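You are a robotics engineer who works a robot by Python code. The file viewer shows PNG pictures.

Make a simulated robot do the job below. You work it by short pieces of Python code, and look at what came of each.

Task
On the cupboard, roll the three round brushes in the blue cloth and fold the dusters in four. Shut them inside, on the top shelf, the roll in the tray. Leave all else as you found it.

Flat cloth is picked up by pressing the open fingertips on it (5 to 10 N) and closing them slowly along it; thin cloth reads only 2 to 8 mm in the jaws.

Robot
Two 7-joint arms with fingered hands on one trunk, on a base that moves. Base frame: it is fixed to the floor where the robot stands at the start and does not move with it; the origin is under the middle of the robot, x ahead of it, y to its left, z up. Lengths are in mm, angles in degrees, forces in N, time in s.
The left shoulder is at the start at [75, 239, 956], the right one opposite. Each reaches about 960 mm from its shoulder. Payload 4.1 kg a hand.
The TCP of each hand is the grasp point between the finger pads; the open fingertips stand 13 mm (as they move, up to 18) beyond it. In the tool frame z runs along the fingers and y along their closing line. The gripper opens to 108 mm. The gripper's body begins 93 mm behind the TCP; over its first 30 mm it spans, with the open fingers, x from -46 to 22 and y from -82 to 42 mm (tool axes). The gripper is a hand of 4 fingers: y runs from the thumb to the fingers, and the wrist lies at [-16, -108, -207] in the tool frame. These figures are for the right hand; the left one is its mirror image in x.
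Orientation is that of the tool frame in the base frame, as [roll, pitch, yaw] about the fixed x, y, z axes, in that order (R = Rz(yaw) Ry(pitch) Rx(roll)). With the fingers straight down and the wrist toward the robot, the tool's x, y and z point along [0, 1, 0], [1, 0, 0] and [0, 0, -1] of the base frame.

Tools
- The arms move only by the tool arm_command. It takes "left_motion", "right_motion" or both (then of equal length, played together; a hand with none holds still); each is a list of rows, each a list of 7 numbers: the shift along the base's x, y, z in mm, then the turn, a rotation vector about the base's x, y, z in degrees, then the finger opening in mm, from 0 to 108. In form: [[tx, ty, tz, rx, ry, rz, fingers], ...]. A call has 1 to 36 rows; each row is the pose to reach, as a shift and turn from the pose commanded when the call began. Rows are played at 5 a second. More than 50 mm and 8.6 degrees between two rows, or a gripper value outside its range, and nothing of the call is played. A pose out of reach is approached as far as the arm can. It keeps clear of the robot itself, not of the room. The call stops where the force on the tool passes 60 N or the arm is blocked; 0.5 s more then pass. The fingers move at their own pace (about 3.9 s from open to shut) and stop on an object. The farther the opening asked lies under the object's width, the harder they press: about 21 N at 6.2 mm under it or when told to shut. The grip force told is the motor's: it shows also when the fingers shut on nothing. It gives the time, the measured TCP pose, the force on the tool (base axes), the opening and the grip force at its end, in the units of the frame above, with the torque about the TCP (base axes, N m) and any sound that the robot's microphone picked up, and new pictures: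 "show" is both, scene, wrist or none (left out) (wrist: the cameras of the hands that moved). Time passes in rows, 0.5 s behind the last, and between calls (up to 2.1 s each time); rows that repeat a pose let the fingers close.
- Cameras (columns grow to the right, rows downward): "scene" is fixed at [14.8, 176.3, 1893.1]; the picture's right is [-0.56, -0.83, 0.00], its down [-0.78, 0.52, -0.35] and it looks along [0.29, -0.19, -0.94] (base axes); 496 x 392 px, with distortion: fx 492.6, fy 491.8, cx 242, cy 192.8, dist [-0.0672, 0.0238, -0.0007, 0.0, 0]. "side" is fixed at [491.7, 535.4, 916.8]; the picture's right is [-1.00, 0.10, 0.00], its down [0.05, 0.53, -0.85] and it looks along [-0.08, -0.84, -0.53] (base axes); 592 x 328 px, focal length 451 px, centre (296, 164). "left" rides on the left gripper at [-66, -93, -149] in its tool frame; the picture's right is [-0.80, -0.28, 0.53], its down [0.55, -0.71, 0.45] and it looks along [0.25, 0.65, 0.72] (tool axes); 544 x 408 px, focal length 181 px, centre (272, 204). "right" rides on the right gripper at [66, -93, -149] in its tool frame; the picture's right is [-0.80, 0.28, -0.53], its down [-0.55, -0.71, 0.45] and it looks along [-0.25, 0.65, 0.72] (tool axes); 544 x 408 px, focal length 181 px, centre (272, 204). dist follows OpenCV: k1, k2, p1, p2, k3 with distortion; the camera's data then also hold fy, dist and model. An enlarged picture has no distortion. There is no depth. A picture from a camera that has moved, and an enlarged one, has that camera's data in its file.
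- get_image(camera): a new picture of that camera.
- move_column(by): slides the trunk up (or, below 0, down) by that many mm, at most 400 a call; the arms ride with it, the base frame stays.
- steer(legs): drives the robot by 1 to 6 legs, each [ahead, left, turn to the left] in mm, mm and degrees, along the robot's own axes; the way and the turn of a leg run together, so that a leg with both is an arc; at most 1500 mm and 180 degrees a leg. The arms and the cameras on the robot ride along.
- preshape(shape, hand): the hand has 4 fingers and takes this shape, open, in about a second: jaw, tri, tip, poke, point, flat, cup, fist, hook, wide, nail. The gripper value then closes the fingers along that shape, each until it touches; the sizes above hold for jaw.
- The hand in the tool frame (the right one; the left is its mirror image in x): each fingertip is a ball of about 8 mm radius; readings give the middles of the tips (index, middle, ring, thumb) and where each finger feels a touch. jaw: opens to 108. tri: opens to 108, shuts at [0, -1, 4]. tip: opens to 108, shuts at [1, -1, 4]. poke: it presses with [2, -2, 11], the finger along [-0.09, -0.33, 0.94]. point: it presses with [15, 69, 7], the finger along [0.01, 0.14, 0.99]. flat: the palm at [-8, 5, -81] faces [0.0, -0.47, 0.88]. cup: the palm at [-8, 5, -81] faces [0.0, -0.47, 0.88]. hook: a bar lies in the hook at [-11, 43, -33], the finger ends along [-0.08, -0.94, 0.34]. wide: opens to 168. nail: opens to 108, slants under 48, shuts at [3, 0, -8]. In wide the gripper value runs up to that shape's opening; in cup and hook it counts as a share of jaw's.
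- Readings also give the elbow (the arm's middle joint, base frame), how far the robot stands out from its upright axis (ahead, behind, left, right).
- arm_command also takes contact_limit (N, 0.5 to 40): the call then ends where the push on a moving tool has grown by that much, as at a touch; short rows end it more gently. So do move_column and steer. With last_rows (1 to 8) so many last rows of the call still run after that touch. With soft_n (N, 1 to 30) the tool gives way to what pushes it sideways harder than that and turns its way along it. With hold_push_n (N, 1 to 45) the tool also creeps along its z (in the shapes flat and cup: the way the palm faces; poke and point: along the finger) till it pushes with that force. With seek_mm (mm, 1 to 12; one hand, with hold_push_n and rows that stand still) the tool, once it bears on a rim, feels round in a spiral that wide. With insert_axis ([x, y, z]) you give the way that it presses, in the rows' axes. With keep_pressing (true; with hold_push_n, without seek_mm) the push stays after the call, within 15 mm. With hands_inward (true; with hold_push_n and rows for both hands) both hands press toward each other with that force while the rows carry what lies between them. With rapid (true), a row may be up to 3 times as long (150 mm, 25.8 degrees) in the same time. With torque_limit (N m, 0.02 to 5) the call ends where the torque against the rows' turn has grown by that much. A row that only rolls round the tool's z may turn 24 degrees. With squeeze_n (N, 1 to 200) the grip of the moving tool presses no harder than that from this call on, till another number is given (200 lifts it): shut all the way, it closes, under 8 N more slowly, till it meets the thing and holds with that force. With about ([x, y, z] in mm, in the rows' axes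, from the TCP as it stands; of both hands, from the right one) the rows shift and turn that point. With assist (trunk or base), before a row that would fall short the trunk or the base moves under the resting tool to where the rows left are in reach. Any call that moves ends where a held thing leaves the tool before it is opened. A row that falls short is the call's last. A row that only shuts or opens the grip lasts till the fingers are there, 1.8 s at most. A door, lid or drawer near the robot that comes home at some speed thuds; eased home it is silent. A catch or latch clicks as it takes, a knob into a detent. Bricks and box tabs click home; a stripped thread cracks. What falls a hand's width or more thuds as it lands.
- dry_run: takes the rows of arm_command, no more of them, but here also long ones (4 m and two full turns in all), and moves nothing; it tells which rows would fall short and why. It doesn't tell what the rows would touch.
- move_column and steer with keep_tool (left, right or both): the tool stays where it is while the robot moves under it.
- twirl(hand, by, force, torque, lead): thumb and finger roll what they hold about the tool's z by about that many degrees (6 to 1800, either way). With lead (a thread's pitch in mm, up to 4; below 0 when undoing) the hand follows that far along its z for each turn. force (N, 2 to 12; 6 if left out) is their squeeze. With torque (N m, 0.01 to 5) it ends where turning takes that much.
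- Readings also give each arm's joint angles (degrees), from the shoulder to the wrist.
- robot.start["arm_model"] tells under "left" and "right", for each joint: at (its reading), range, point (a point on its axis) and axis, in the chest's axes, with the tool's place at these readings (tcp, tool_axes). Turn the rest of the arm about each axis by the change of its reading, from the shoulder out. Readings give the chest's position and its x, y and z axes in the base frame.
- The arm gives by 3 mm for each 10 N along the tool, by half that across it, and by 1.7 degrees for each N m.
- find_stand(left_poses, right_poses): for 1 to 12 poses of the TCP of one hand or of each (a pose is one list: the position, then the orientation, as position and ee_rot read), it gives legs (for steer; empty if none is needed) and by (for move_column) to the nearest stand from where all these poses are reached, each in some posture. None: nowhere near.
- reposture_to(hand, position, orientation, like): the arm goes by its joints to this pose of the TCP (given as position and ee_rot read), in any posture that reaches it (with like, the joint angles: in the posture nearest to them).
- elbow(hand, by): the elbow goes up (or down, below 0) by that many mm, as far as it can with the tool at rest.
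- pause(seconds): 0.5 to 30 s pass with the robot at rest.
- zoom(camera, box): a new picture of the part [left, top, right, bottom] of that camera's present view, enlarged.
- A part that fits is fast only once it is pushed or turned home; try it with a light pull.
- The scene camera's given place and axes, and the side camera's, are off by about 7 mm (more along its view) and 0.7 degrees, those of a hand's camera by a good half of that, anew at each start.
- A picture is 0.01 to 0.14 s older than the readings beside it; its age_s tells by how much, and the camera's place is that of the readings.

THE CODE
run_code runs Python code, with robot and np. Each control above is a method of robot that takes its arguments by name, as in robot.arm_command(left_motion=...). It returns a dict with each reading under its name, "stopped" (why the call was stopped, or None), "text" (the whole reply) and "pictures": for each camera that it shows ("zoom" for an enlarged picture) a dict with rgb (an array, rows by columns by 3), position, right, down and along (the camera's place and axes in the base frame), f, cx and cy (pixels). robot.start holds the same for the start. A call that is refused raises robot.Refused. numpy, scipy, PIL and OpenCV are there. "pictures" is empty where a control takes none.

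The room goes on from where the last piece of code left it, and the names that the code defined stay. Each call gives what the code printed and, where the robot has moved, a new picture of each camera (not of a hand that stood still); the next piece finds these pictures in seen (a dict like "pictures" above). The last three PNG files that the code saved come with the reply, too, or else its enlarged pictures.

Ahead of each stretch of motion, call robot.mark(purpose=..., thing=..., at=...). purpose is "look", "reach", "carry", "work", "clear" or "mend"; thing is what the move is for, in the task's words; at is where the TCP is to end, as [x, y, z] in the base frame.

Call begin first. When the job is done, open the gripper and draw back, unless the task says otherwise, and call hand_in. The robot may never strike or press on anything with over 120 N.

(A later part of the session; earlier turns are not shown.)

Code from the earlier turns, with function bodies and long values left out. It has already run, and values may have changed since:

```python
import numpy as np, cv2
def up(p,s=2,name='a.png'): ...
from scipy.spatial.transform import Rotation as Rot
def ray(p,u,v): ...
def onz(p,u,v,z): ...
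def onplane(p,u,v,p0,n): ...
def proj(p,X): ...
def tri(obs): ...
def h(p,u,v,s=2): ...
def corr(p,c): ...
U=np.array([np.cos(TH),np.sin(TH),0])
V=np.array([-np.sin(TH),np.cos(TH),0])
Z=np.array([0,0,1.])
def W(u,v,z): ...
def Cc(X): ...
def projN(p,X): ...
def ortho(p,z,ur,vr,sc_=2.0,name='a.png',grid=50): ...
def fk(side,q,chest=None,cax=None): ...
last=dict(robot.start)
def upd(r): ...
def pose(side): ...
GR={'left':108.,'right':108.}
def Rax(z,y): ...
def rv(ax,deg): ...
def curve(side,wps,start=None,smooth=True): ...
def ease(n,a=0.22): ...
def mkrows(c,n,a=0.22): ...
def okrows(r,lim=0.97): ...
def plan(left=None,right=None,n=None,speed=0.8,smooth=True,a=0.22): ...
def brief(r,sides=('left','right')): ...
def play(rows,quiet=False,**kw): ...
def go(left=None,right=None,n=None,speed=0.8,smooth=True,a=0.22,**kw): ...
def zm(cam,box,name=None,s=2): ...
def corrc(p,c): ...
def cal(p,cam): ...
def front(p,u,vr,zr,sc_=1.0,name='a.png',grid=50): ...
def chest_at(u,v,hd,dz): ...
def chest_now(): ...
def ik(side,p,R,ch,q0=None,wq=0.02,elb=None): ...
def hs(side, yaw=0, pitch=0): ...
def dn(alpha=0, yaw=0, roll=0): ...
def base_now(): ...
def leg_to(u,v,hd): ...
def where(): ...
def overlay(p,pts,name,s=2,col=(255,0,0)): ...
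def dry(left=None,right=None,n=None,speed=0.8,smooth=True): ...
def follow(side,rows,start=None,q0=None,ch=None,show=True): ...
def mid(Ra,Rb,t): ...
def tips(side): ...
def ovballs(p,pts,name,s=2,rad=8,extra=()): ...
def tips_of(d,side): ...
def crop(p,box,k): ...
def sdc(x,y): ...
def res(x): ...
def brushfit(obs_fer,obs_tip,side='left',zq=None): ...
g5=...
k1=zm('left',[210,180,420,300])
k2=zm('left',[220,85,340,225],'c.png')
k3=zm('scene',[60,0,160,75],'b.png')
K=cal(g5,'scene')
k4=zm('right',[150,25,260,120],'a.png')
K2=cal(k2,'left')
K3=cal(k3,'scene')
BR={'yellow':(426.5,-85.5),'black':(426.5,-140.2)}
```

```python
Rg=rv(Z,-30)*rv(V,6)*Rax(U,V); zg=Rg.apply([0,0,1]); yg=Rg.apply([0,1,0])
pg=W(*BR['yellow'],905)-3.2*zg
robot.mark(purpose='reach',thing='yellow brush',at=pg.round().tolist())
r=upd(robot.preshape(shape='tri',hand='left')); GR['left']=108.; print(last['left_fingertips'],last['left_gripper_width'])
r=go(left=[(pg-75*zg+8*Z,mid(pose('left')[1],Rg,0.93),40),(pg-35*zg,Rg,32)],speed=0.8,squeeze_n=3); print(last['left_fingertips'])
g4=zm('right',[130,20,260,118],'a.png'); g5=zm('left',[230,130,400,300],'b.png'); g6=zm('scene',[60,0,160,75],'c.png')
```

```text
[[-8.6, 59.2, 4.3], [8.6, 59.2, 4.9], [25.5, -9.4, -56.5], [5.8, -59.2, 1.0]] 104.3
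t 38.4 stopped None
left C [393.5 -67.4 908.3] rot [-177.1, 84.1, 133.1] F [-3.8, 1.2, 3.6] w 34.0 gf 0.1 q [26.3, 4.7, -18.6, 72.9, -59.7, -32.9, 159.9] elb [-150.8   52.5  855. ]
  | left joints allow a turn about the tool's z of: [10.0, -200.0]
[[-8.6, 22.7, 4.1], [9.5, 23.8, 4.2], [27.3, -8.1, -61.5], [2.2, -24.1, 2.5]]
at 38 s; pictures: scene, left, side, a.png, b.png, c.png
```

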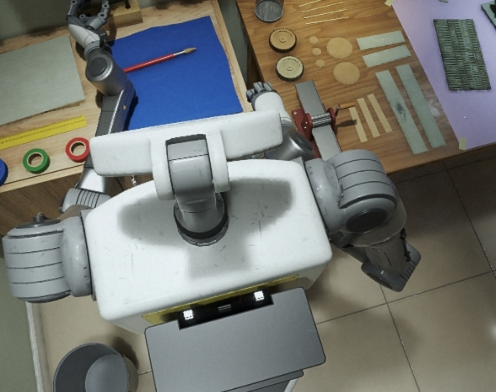

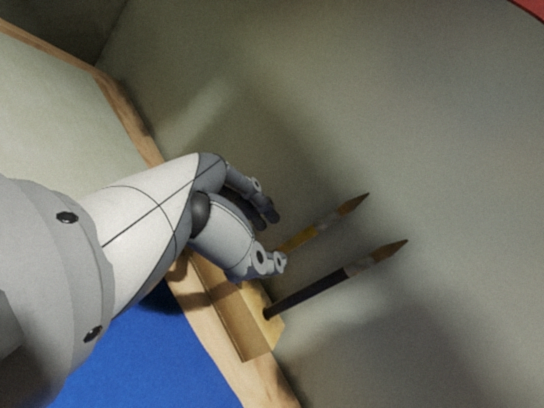

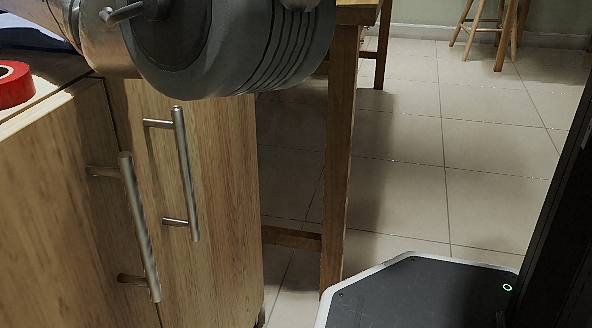

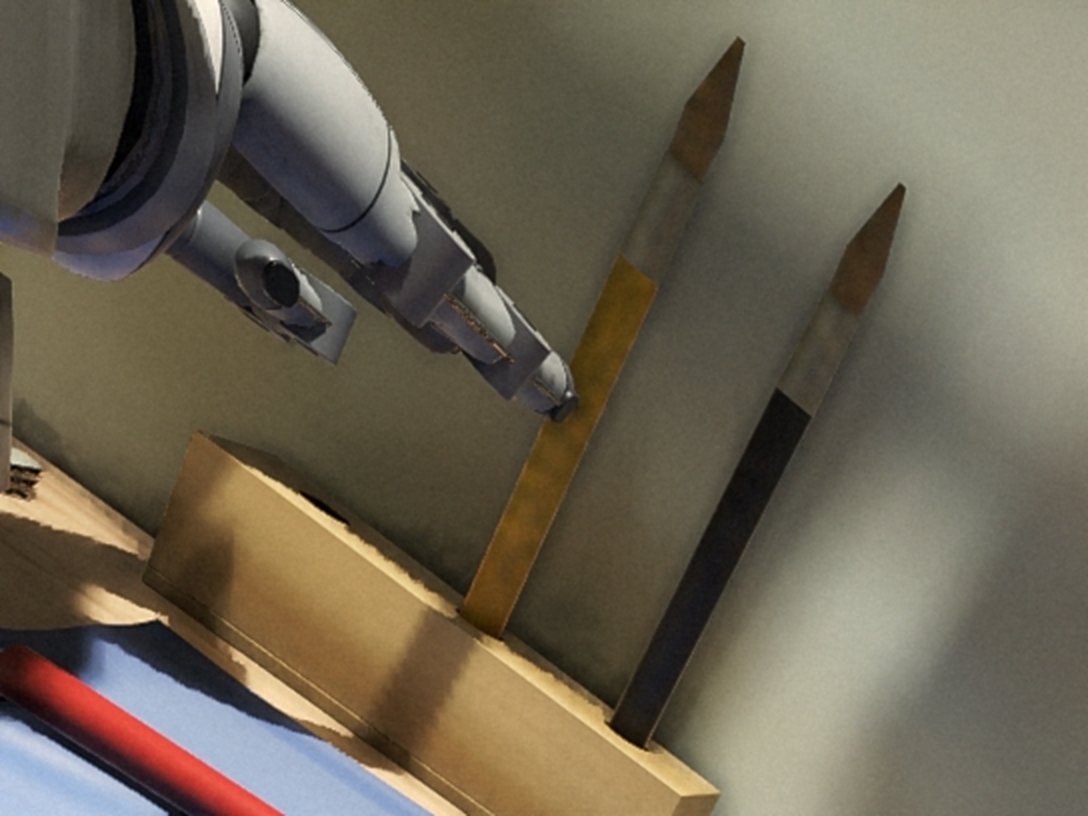

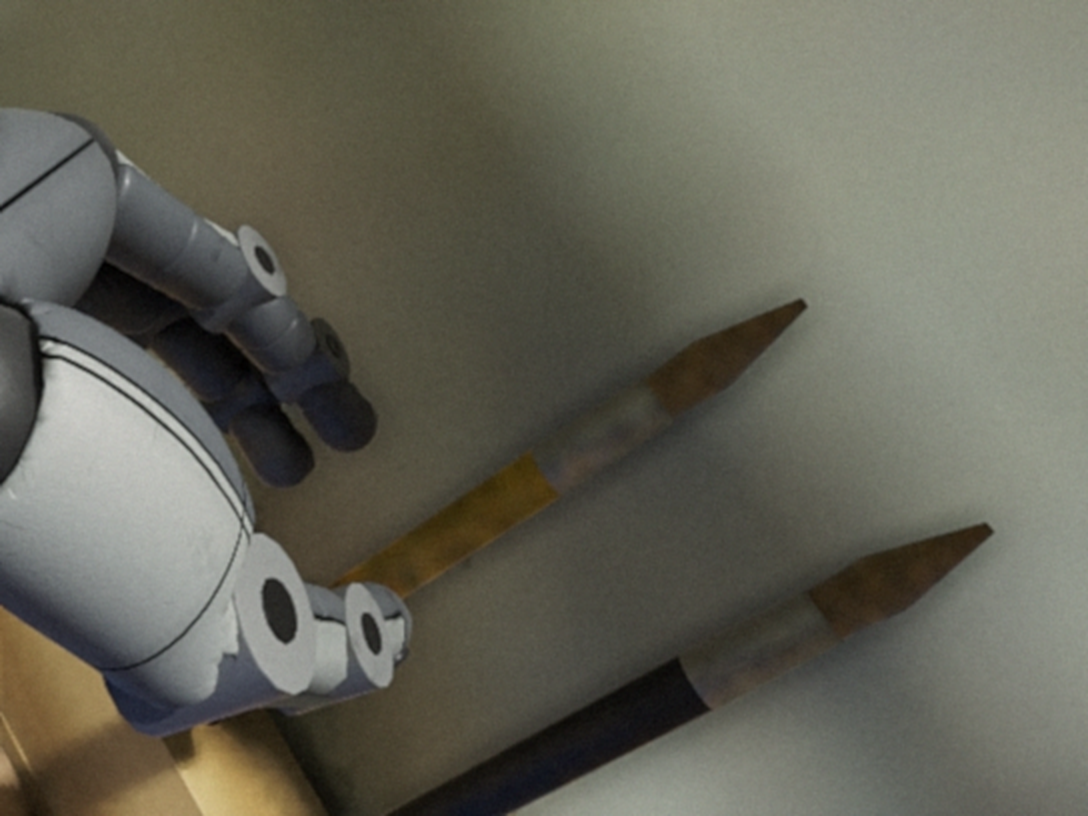

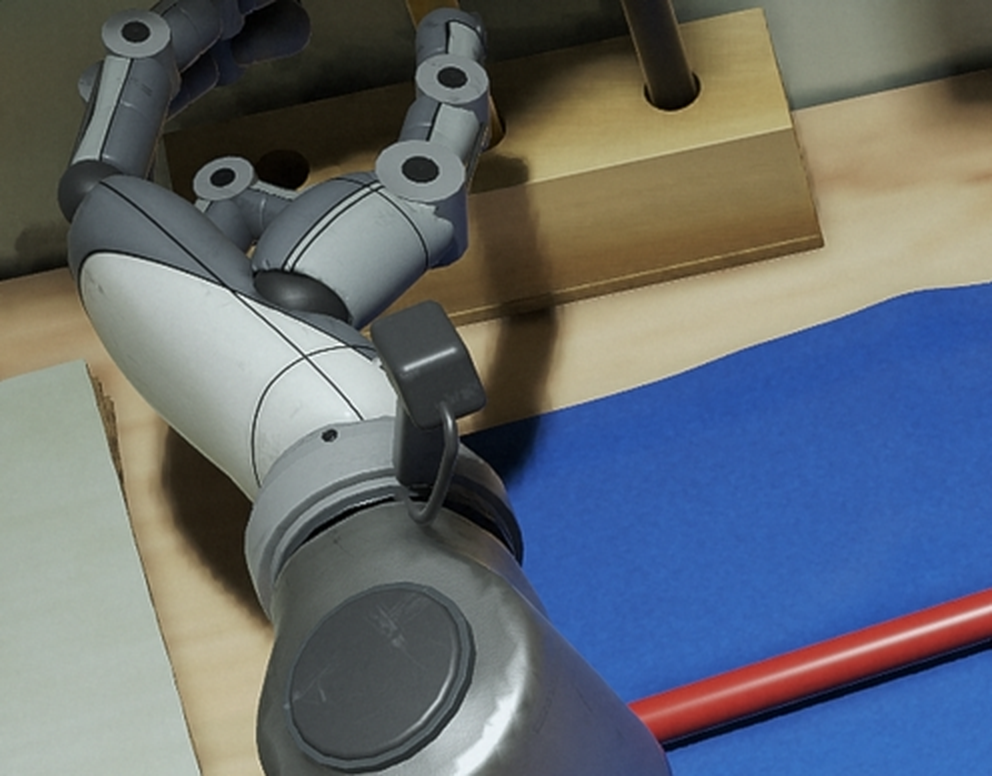

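```python
G4=cal(g4,'right');G5=cal(g5,'left');G6=cal(g6,'scene'); p,R=pose('left')
for k,ob in {'yfer':[h(G4,638,271),h(G5,545,474),h(K2,388,322)],'ytip':[h(G4,741,39),h(G5,804,302),h(K2,349,85)],'bfer':[h(G4,795,402),h(G5,695,683),h(K2,560,313)],'btip':[h(G4,902,185),h(G5,990,527),h(K2,544,66)]}.items():
    X_,e=tri(ob); print(k,Cc(X_),e,Cc(tri(ob[:2])[0]),Cc(tri(ob[1:])[0]),R.inv().apply(X_-p))
t=tips('left')[3]; print(Cc(t),Cc(onz(*h(G6,451,42),t[2])))
print('target in tool',R.inv().apply(W(*BR['yellow'],905)-p))
```

```text
yfer [421.8 -86.4 945.7] [0.5, 0.5, 0.4] [421.9 -86.2 945.8] [424.3 -86.1 944.7] [-40.7  -2.6  30. ]
ytip [ 423.3  -85.8 1010.9] [0.4, 0.4, 0.1] [ 423.2  -85.8 1010.9] [ 424.4  -85.7 1010.7] [-105.7   -1.7   24.3]
bfer [ 423.  -140.9  945.6] [0.9, 0.5, 0.7] [ 423.6 -140.7  945.9] [ 424.3 -140.9  944.8] [-43.2 -49.3  58. ]
btip [ 424.  -140.5 1011. ] [0.3, 0.3, 0.1] [ 423.8 -140.5 1010.9] [ 424.7 -140.7 1010.8] [-108.3  -48.8   52. ]
[383.5 -89.4 906. ] [383.9 -90.8 906. ]
target in tool [-0.6  0.7 37.8]
at 38 s; pictures: none, as the robot has not moved
```

```python
pg=W(425.8,-85.5,905)-3.3*zg
def closein(side,p,R,g0,n=3,sq=3,gs=(18,0,0,0)):
    rows=plan(**{side:[(p,R,g0)]},n=n)[side]
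    rows=np.vstack([rows]+[np.r_[rows[-1,:6],g] for g in gs])
    r=play({side:rows},squeeze_n=sq); print(last[side+'_fingertips']); return r
def rodcentre(side):
    for t,c in zip(last[side+'_fingertips'],last.get(side+'_touch',[])):
        if c is not None and not isinstance(c,str):
            d=np.array(c)-t; d[0]=0; d/=np.linalg.norm(d); print('  rod',np.array(c)+6.8*d,'angle',round(np.degrees(np.arcsin(d[2])),0))
r=closein('left',pg,Rg,26,n=4)
print(r.get('left_touch'))
```

```text
t 41.5 stopped None
left C [423.2 -83.2 905.9] rot [178.1, 83.9, 128.3] F [-3.6, 0.4, 3.4] w 10.6 gf 2.6 q [31.2, 3.4, -17.7, 64.2, -65.2, -31.2, 166.0] elb [-123.5   39.   872. ]
  | left_mean force: [-3.55, -0.91, 3.94]
  | left_touch: [[-9.5, 5.2, 4.1], [8.5, 6.3, 3.5], -, [0.7, -7.2, 2.9]]
  | right_mean force: [-0.04, 1.44, -0.37]
  | left joints allow a turn about the tool's z of: [0.0, -200.0]
[[-8.6, 11.7, 4.2], [9.3, 10.9, 4.9], [26.7, -5.3, -64.9], [-0.2, -14.4, 2.6]]
[[-9.5, 5.2, 4.1], [8.5, 6.3, 3.5], None, [0.7, -7.2, 2.9]]
at 42 s; pictures: scene, left, side
```

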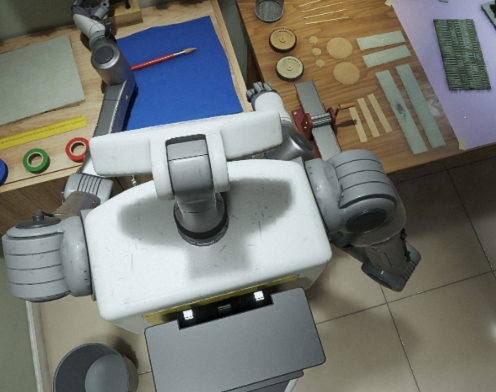

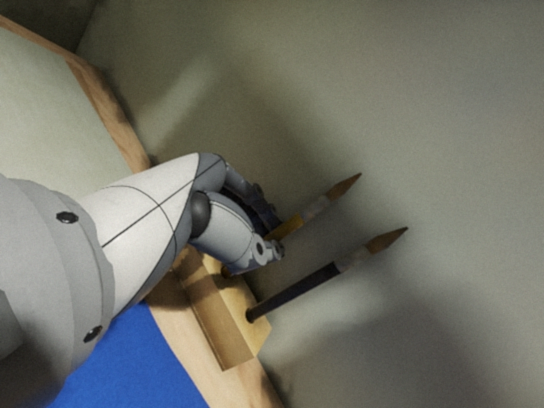

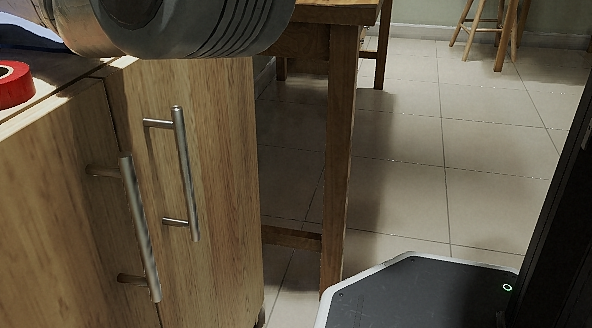

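```python
def align(Rgrasp,bdir,beta):
    # turn the grasp so that the brush's up direction lies along bdir, fingers pointing down and pitched forward by beta
    a=Rgrasp.inv().apply(Z); yt=np.array([0,1.,0]); yt-=a*(yt@a); yt/=np.linalg.norm(yt)
    b=np.array(bdir)/np.linalg.norm(bdir); f=np.cross(Z,b); yw=f*np.cos(np.radians(beta))-Z*np.sin(np.radians(beta))
    return Rot.from_matrix(np.c_[b,yw,np.cross(b,yw)]@np.c_[a,yt,np.cross(a,yt)].T)
bdir=25.5*U-225*V
p,R=pose('left'); c=Cc(p)
Rp=align(R,bdir,22); rod=np.array([0,-1.2,3.3])
print(Rp.apply([0,0,1])@U,Rp.apply([0,1,0])@U)
pend=W(258.7+16,-190,802.5)-Rp.apply(rod)
wl=[(W(c[0],c[1],c[2]+40),R),(W(c[0]-6,c[1],c[2]+55),R),(W(375,c[1]-3,c[2]+52),mid(R,Rp,0.03)),(W(325,-115,925),mid(R,Rp,0.3)),(W(295,-160,880),mid(R,Rp,0.65)),(W(280,-186,838),mid(R,Rp,0.93)),(pend+12*Z,Rp),(pend,Rp)]
print([Cc(pend+Rp.apply(t)) for t in last['left_fingertips']])
if dry(left=wl,speed=0.75):
    robot.mark(purpose='carry',thing='yellow brush',at=pend.round().tolist())
    r=go(left=wl[:-1],speed=0.75); print(last['left_fingertips'])
    g4=zm('right',[80,60,280,210],'a.png'); g5=zm('left',[200,170,460,365],'b.png')
```

```text
-0.38173380514409005 0.9216770676912388
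[array([ 286.8, -197.2,  796. ]), array([ 284.6, -179.4,  797.4]), array([ 295.1, -168.2,  869.5]), array([ 262.8, -191.6,  808.1])]
23 rows: every row is in reach
t 46.7 stopped None
left C [ 277.4 -190.5  817.1] rot [-158.0, -5.7, 74.4] F [0.5, -0.1, 0.5] w 10.6 gf 2.9 q [62.2, 13.9, -57.0, 70.6, 43.0, -92.2, 63.4] elb [  12.6   44.7 1029. ]
  | left_touch: [[-9.2, 5.9, 2.7], [8.8, 5.8, 3.6], -, [0.7, -7.1, 2.8]]
  | left joints allow a turn about the tool's z of: [80.0, -50.0]
[[-9.7, 11.6, 3.6], [9.3, 10.9, 4.9], [26.7, -5.3, -64.9], [-0.2, -14.4, 2.6]]
at 47 s; pictures: scene, left, side, a.png, b.png
```

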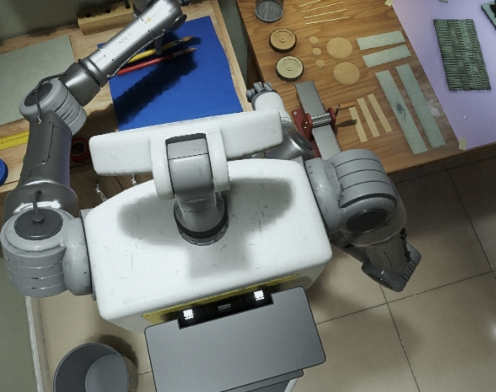

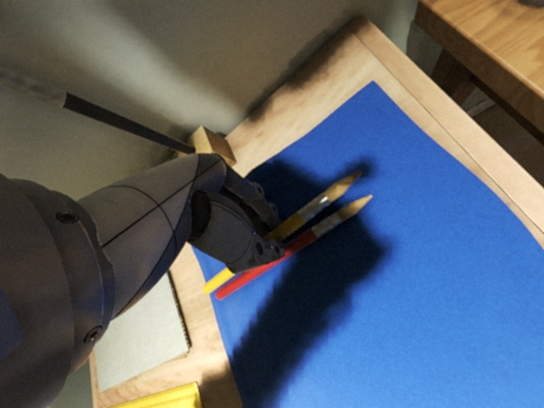

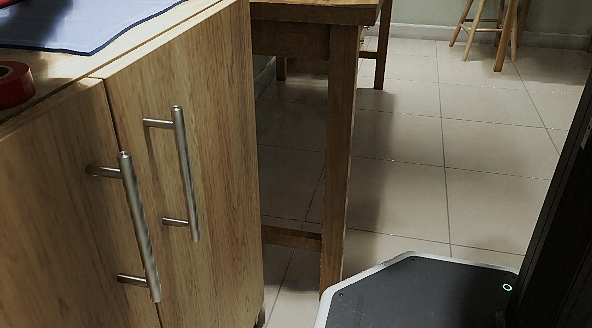

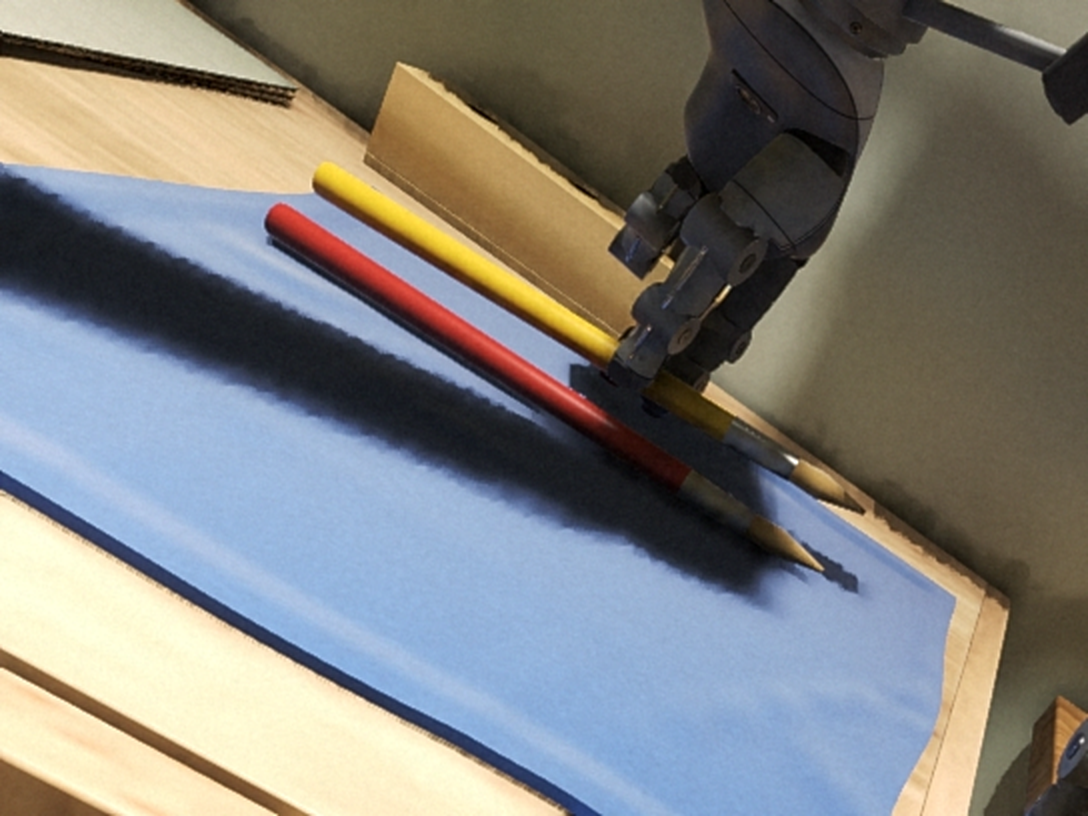

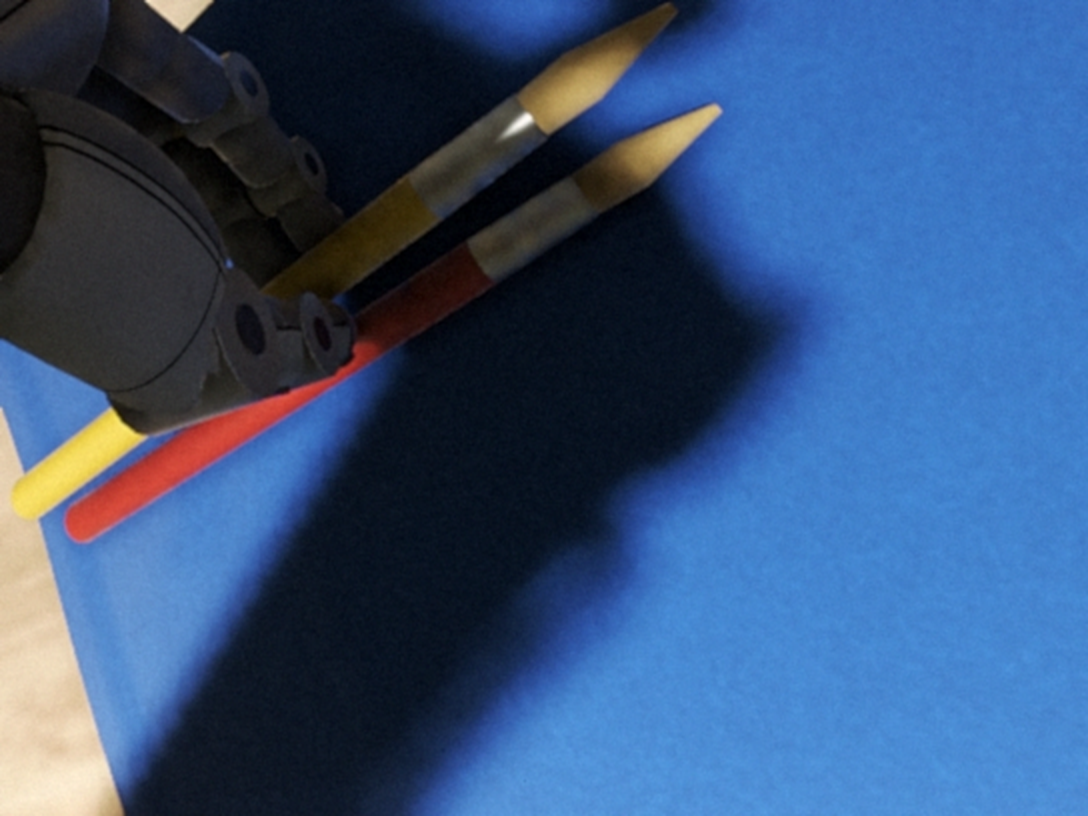

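```python
G4=cal(g4,'right');G5=cal(g5,'left')
for k,ob in {'ytip':[h(G4,863,511),h(G5,672,8)],'yfer':[h(G4,726,430),h(G5,423,197)],'ybutt':[h(G4,325,177),h(G5,30,500)],'rtip':[h(G4,822,569),h(G5,717,108)],'rfer':[h(G4,685,479),h(G5,481,262)],'rbutt':[h(G4,278,220),h(G5,84,524)]}.items():
    X_,e=tri(ob); print(k,Cc(X_),e)
```

```text
ytip [ 289.5 -294.4  819.1] [0.8, 0.8]
yfer [ 281.  -229.6  815. ] [0.1, 0.1]
ybutt [258.3 -73.7 810.8] [0.4, 0.4]
rtip [ 270.6 -293.8  792.2] [0.4, 0.4]
rfer [ 263.3 -228.9  792.8] [0.4, 0.4]
rbutt [245.1 -71.9 791.7] [0.4, 0.4]
at 47 s; pictures: none, as the robot has not moved
```

```python
p,R=pose('left'); Rq=rv(U,2.1)*rv(Z,-1.5)*R; pe=p-12.0*Z
rows=plan(left=[(pe,Rq,0)],n=3)['left']; l=rows[-1,:6]
zq=Rq.apply([0,0,1]); yq=Rq.apply([0,1,0])
rows=np.vstack([rows,np.r_[l,0],np.r_[l,19],np.r_[l,19]]+[np.r_[l[:3]-zq*d+2*U,l[3:],g] for d,g in[(5,21),(16,24),(34,28),(55,30)]])
r=play({'left':rows})
g4=zm('right',[80,60,280,210],'a.png'); g5=zm('left',[200,170,460,365],'b.png')
```

```text
t 50.1 stopped None
left C [ 299.9 -196.2  856.1] rot [-157.8, -7.6, 72.8] F [1.5, 0.5, -1.2] w 29.4 gf 0.1 q [67.8, 11.9, -56.1, 64.3, 45.2, -93.7, 58.8] elb [  25.3   21.6 1060. ]
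  | left joints allow a turn about the tool's z of: [70.0, -40.0]
at 50 s; pictures: scene, left, side, a.png, b.png
```

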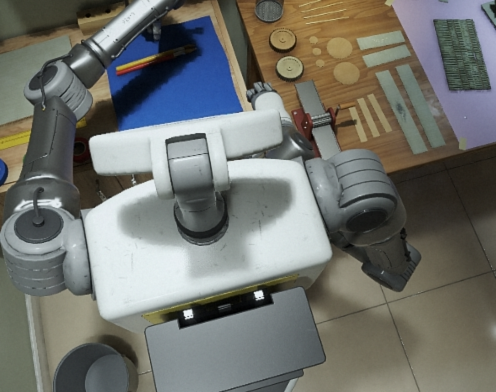

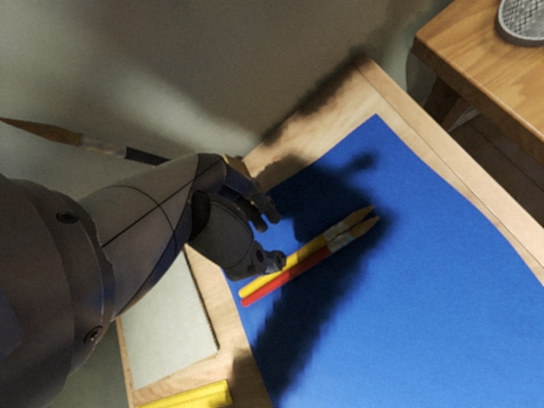

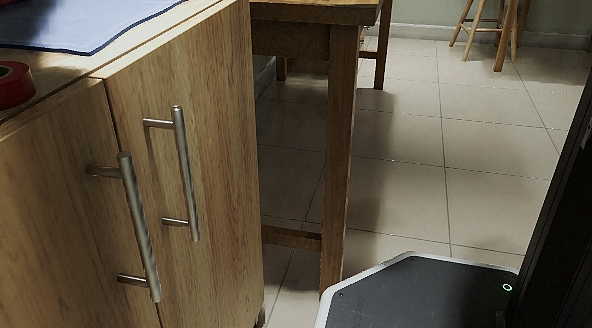

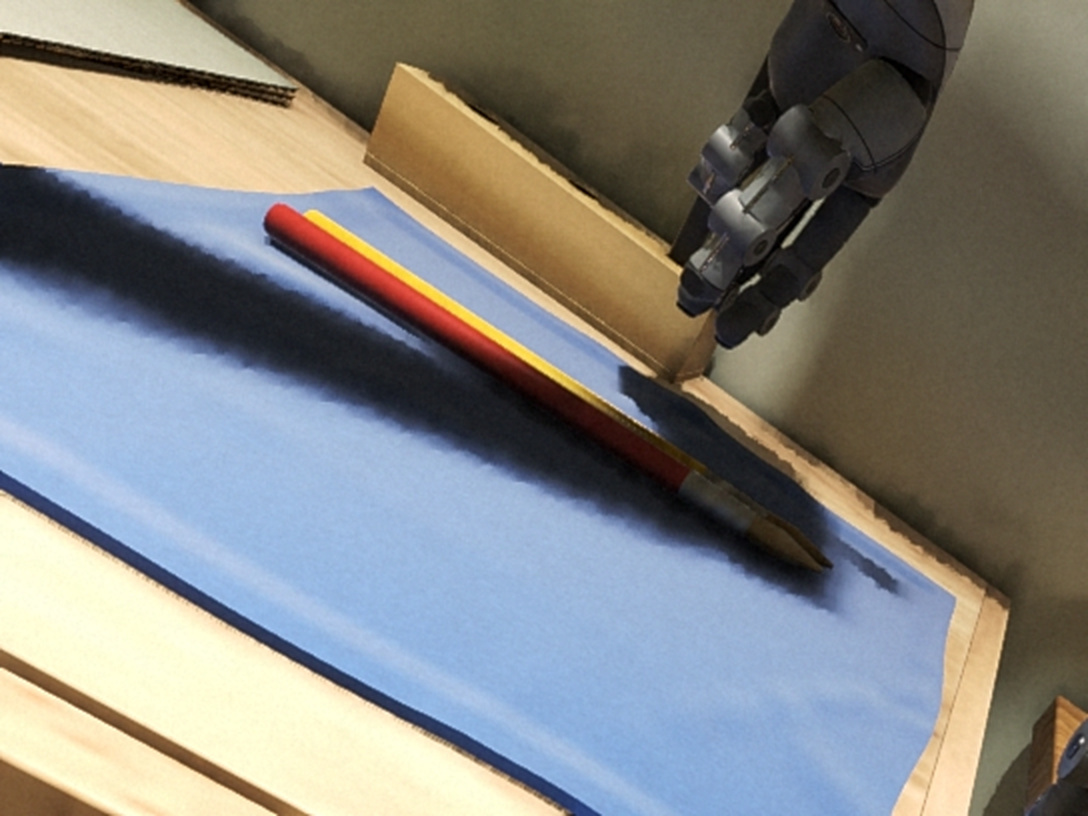

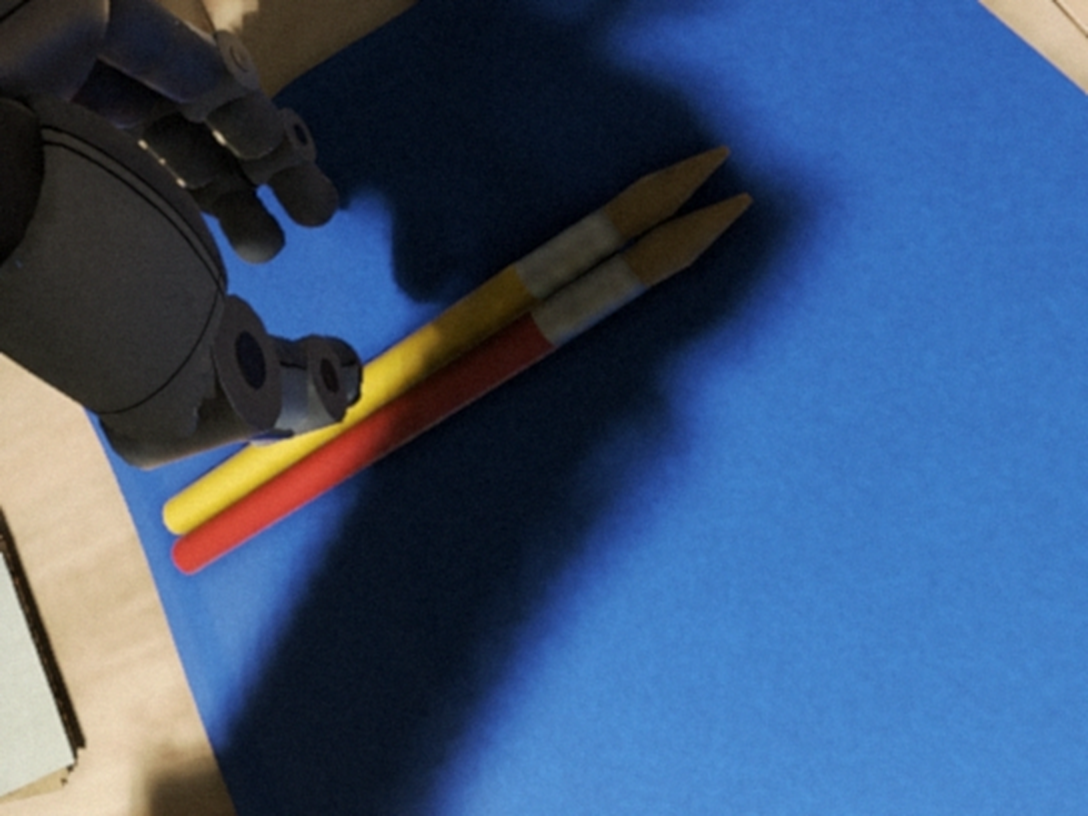

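```python
Rg=rv(Z,-30)*rv(V,8)*Rax(U,V); zg=Rg.apply([0,0,1]); yg=Rg.apply([0,1,0])
pg=W(426.3,-140.6,906)-3.3*zg
p,R=pose('left')
wl=[(W(320,-150,905),mid(R,Rg,0.45),30),(pg-70*zg+10*Z,mid(R,Rg,0.93),30),(pg-32*zg,Rg,30)]
if dry(left=wl+[(pg,Rg),(pg+55*Z,Rg),(pg+55*Z-50*U,Rg)]):
    robot.mark(purpose='reach',thing='black brush',at=pg.round().tolist())
    r=go(left=wl,speed=0.85); print(last['left_fingertips'])
    g4=zm('right',[130,20,260,118],'a.png'); g6=zm('scene',[60,0,220,90],'c.png')
```

```text
23 rows: every row is in reach
t 54.2 stopped None
left C [ 395.9 -123.   910.7] rot [178.6, 81.8, 128.9] F [-4.3, 1.1, 3.7] w 29.4 gf 0.0 q [30.4, 4.2, -26.9, 70.6, -57.4, -41.5, 161.2] elb [-129.6   41.   868. ]
  | left joints allow a turn about the tool's z of: [20.0, -120.0]
[[-10.3, 22.2, 4.0], [9.1, 22.6, 4.9], [27.1, -7.1, -59.7], [1.3, -22.2, 2.9]]
at 54 s; pictures: scene, left, side, a.png, c.png
```

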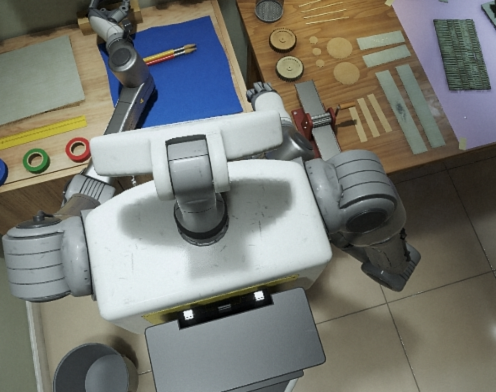

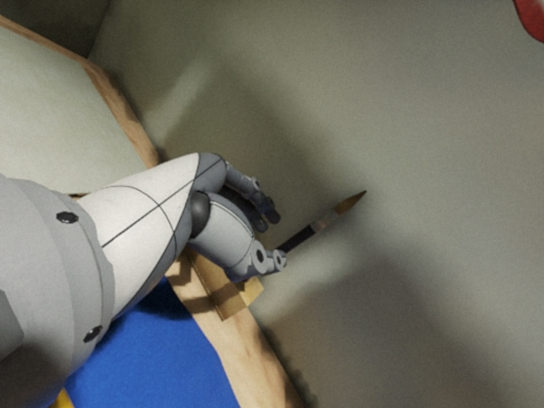

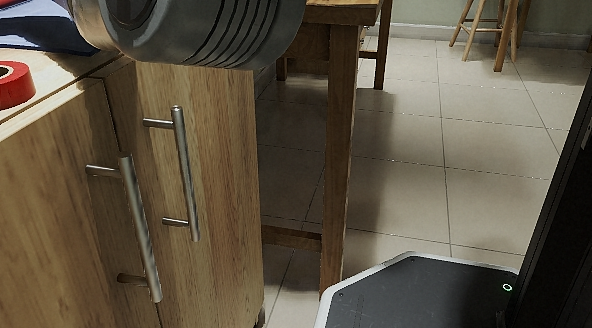

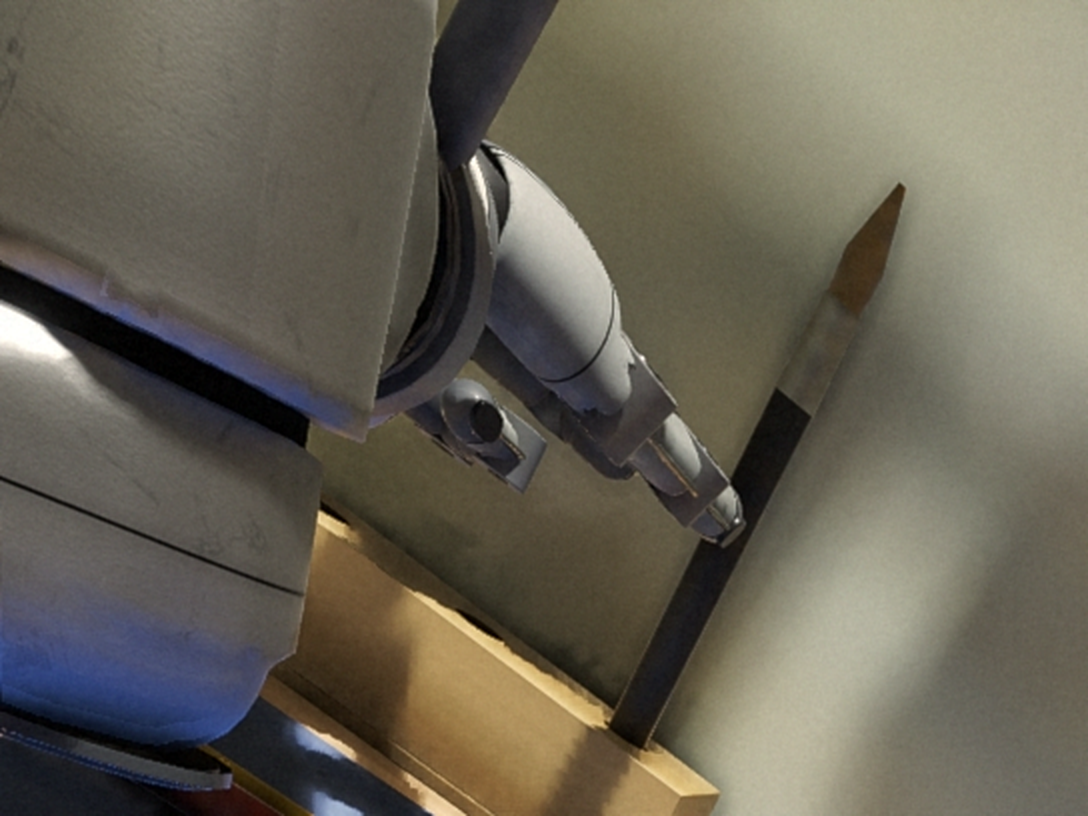

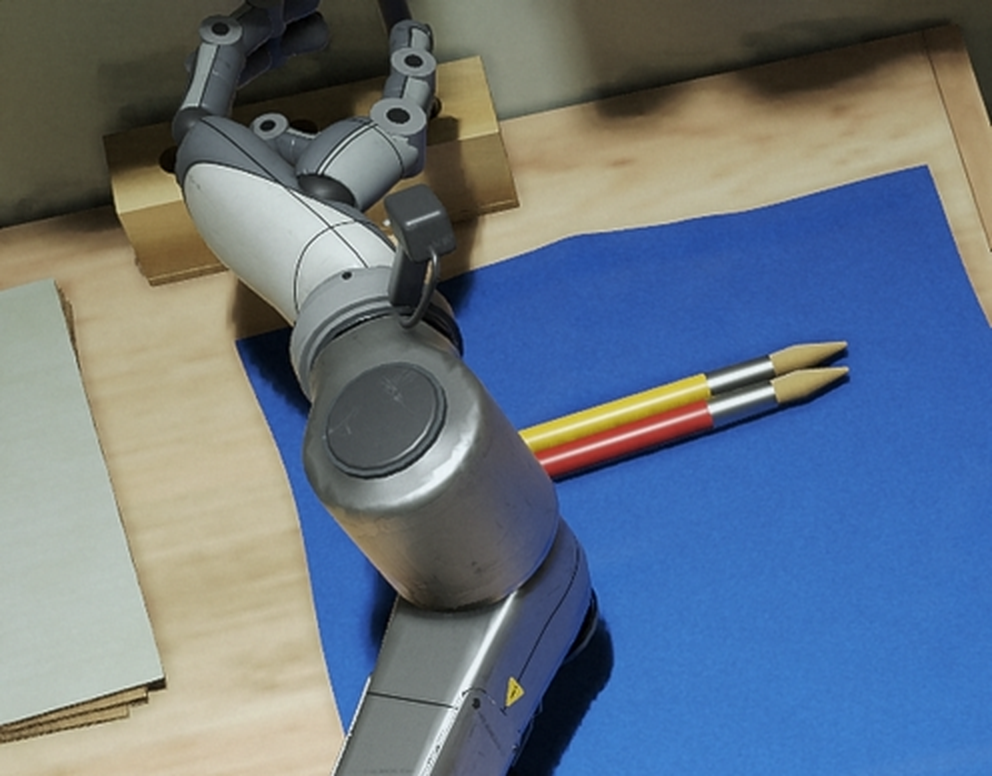

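```python
r=closein('left',pg,Rg,26,n=4)
```

```text
t 57.9 stopped None
left C [ 423.9 -139.2  906.4] rot [-177.9, 81.9, 132.4] F [-3.8, 1.3, 3.1] w 9.2 gf 3.0 q [35.1, 2.6, -26.3, 61.7, -60.6, -39.5, 167.1] elb [-104.5   24.6  886. ]
  | left_mean force: [-4.64, 1.44, 4.11]
  | left_touch: [[-9.1, 5.1, 2.7], [8.6, 5.5, 3.9], -, [-0.3, -6.8, 3.3]]
  | right_mean force: [0.97, -0.72, -0.62]
  | left joints allow a turn about the tool's z of: [10.0, -200.0]
[[-9.5, 10.8, 5.1], [9.3, 11.8, 3.9], [26.2, -6.9, -64.8], [0.1, -14.1, 3.0]]
at 58 s; pictures: scene, left, side
```

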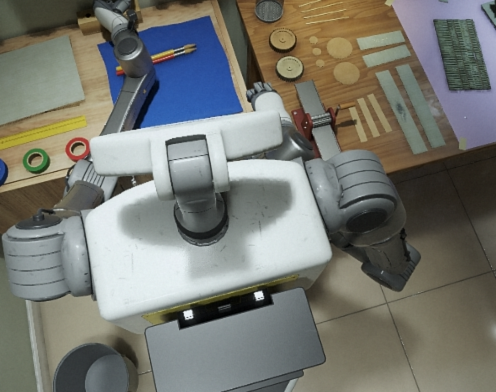

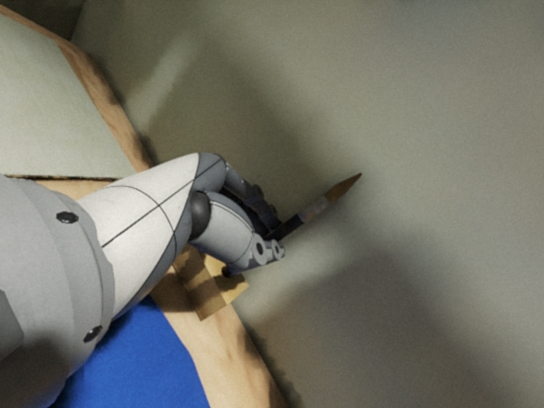

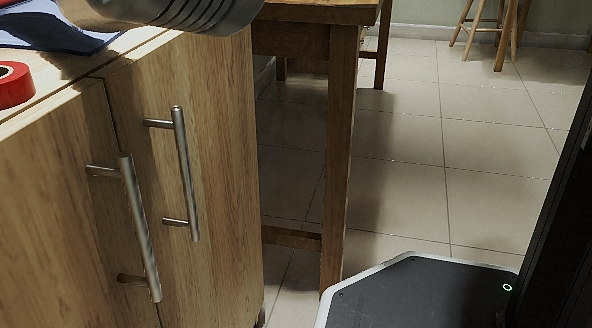

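```python
p,R=pose('left'); c=Cc(p)
Rp=rv(U,1.5)*rv(Z,-1.2)*align(R,bdir,22)
pend=W(258.7+14.3+15.5,-191,802.5)-Rp.apply(rod)
wl=[(W(c[0],c[1],c[2]+40),R),(W(c[0]-6,c[1],c[2]+55),R),(W(378,c[1]-3,c[2]+52),mid(R,Rp,0.03)),(W(335,-155,930),mid(R,Rp,0.3)),(W(308,-175,885),mid(R,Rp,0.65)),(W(295,-188,840),mid(R,Rp,0.93)),(pend+12*Z,Rp),(pend,Rp)]
if dry(left=wl,speed=0.75):
    robot.mark(purpose='carry',thing='black brush',at=pend.round().tolist())
    r=go(left=wl[:-1],speed=0.75); print(last['left_fingertips'])
    g4=zm('right',[80,60,280,210],'a.png'); g5=zm('left',[190,160,460,365],'b.png')
```

```text
23 rows: every row is in reach
t 63.0 stopped None
left C [ 290.8 -192.1  817.3] rot [-157.6, -8.7, 72.6] F [1.3, 0.1, -1.6] w 9.2 gf 2.7 q [65.6, 11.8, -59.8, 64.0, 44.7, -90.9, 60.2] elb [  19.8   24.9 1045. ]
  | left_touch: [[-8.9, 5.0, 2.9], [8.4, 5.2, 4.4], -, [-0.4, -8.6, 2.6]]
  | left joints allow a turn about the tool's z of: [70.0, -40.0]
[[-9.6, 11.2, 3.6], [9.3, 11.8, 3.9], [26.8, -7.1, -66.0], [0.1, -14.1, 3.0]]
at 63 s; pictures: scene, left, side, a.png, b.png
```

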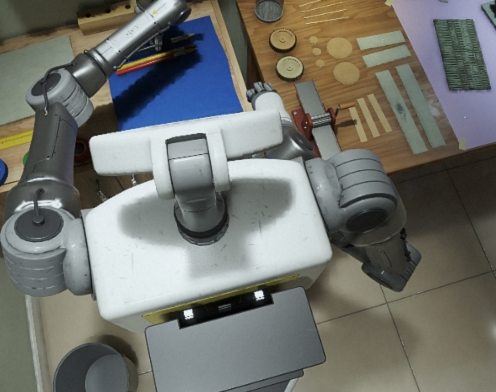

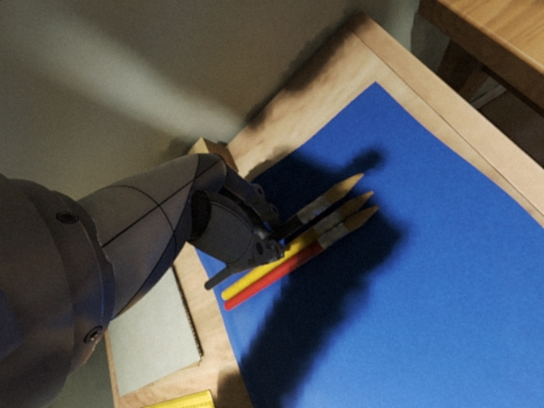

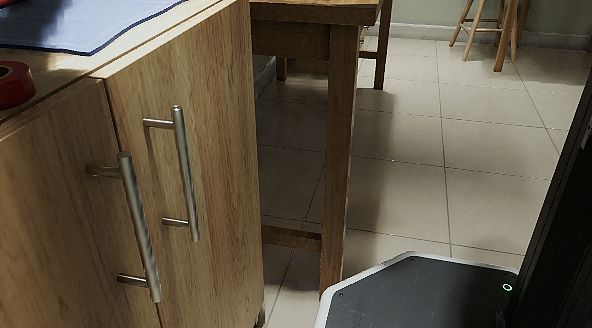

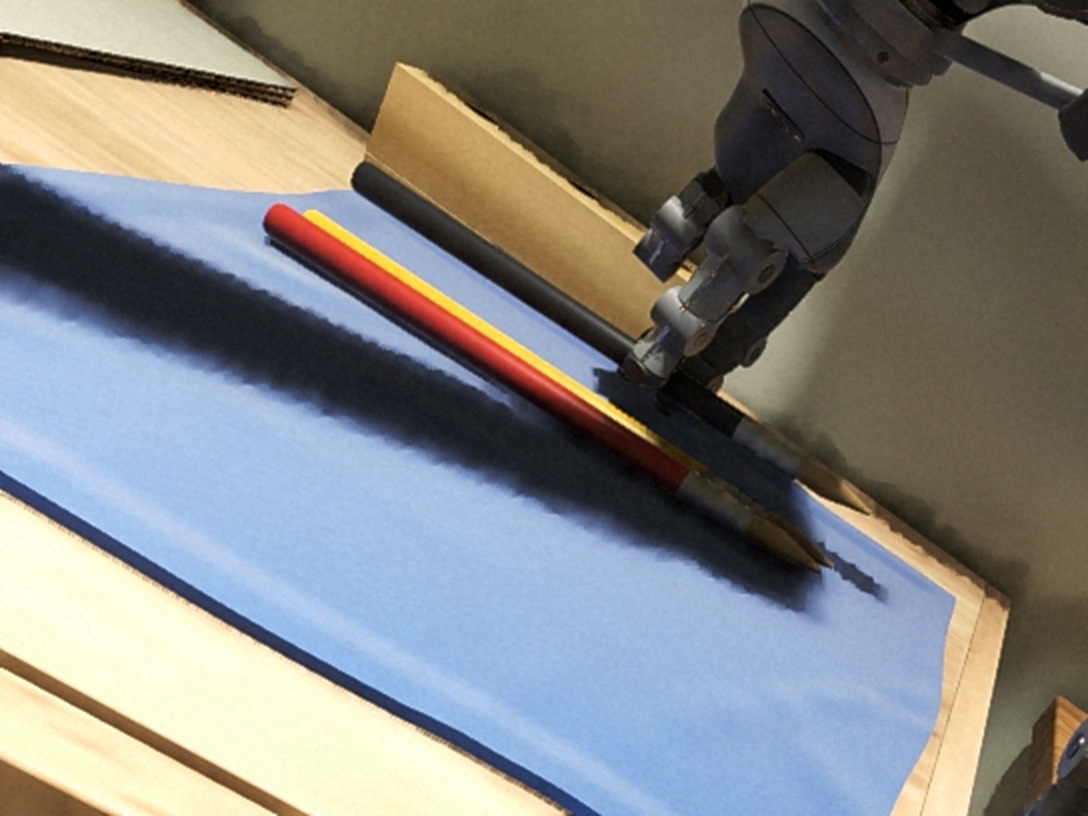

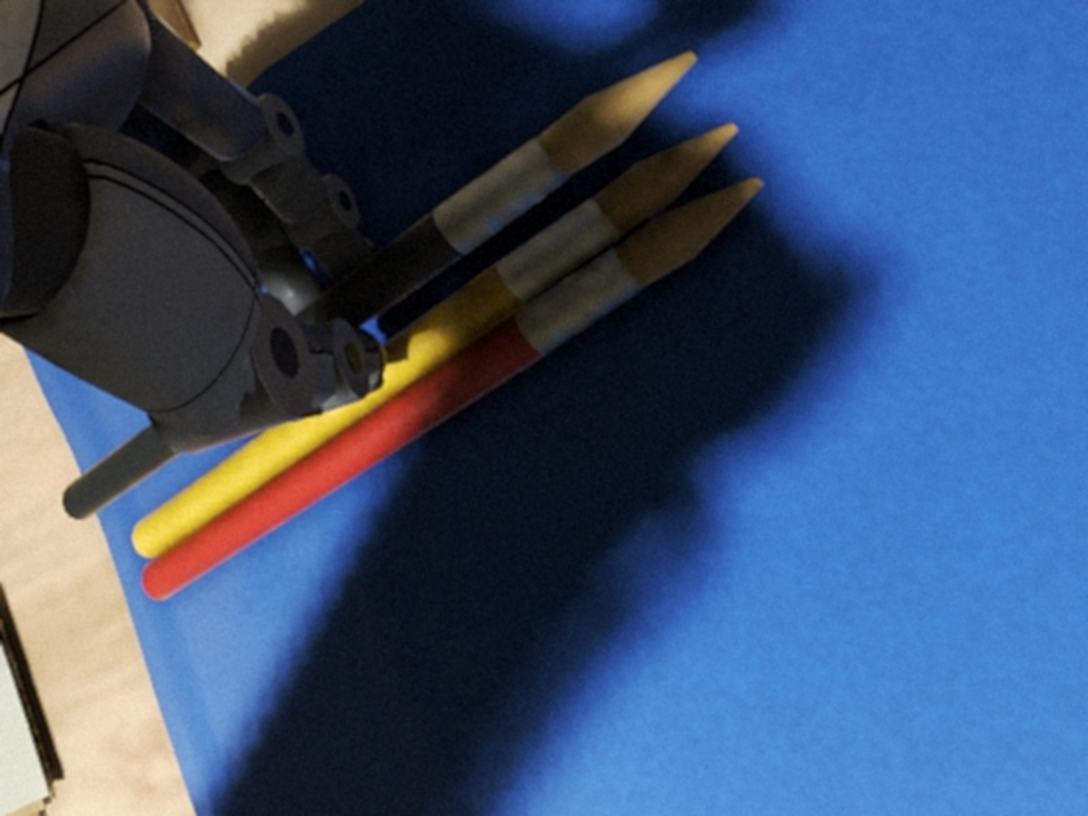

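```python
G4=cal(g4,'right');G5=cal(g5,'left'); Q={}
for k,ob in {'btip':[h(G4,869,513),h(G5,694,57)],'bbutt':[h(G4,364,176),h(G5,80,502)],'ytip':[h(G4,831,565),h(G5,736,128)],'ybutt':[h(G4,312,225),h(G5,150,540)]}.items():
    X_,e=tri(ob); Q[k]=Cc(X_); print(k,Cc(X_),e)
db=Q['btip']-Q['bbutt']; dy=Q['ytip']-Q['ybutt']
yawc=np.degrees(np.arctan2(dy[0],-dy[1])-np.arctan2(db[0],-db[1])); rollc=np.degrees(np.arctan2(db[2],-db[1]))
gap=(Q['btip']+Q['bbutt']-Q['ytip']-Q['ybutt'])/2; print(yawc,rollc,gap)
p,R=pose('left'); Rq=rv(U,rollc)*rv(Z,yawc)*R; pe=p-12.0*Z+U*np.clip(15.8-gap[0],-3,3)
if abs(yawc)<4 and abs(rollc)<4:
    rows=plan(left=[(pe,Rq,0)],n=3)['left']; l=rows[-1,:6]
    zq=Rq.apply([0,0,1])
    rows=np.vstack([rows,np.r_[l,0],np.r_[l,19],np.r_[l,19]]+[np.r_[l[:3]-zq*d+2*U,l[3:],g] for d,g in[(5,21),(16,24),(34,28),(50,32)]])
    r=play({'left':rows})
    g4=zm('right',[80,60,280,210],'a.png'); g5=zm('left',[190,160,460,365],'b.png')
```

```text
btip [ 296.1 -296.6  818. ] [0.6, 0.6]
bbutt [278.6 -73.9 813.6] [0.4, 0.4]
ytip [ 282.2 -296.1  792.1] [0.9, 0.9]
ybutt [258.  -75.  792.7] [0.5, 0.5]
1.7645752756127164 1.1458595178391977 [17.3  0.3 23.4]
t 66.3 stopped None
left C [ 311.2 -198.6  850.7] rot [-157.7, -9.8, 74.2] F [0.7, 1.1, -1.3] w 30.0 gf 0.0 q [70.4, 9.4, -58.5, 57.1, 46.2, -92.0, 58.2] elb [  27.7    0.1 1072. ]
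  | left joints allow a turn about the tool's z of: [70.0, -30.0]
at 66 s; pictures: scene, left, side, a.png, b.png
```

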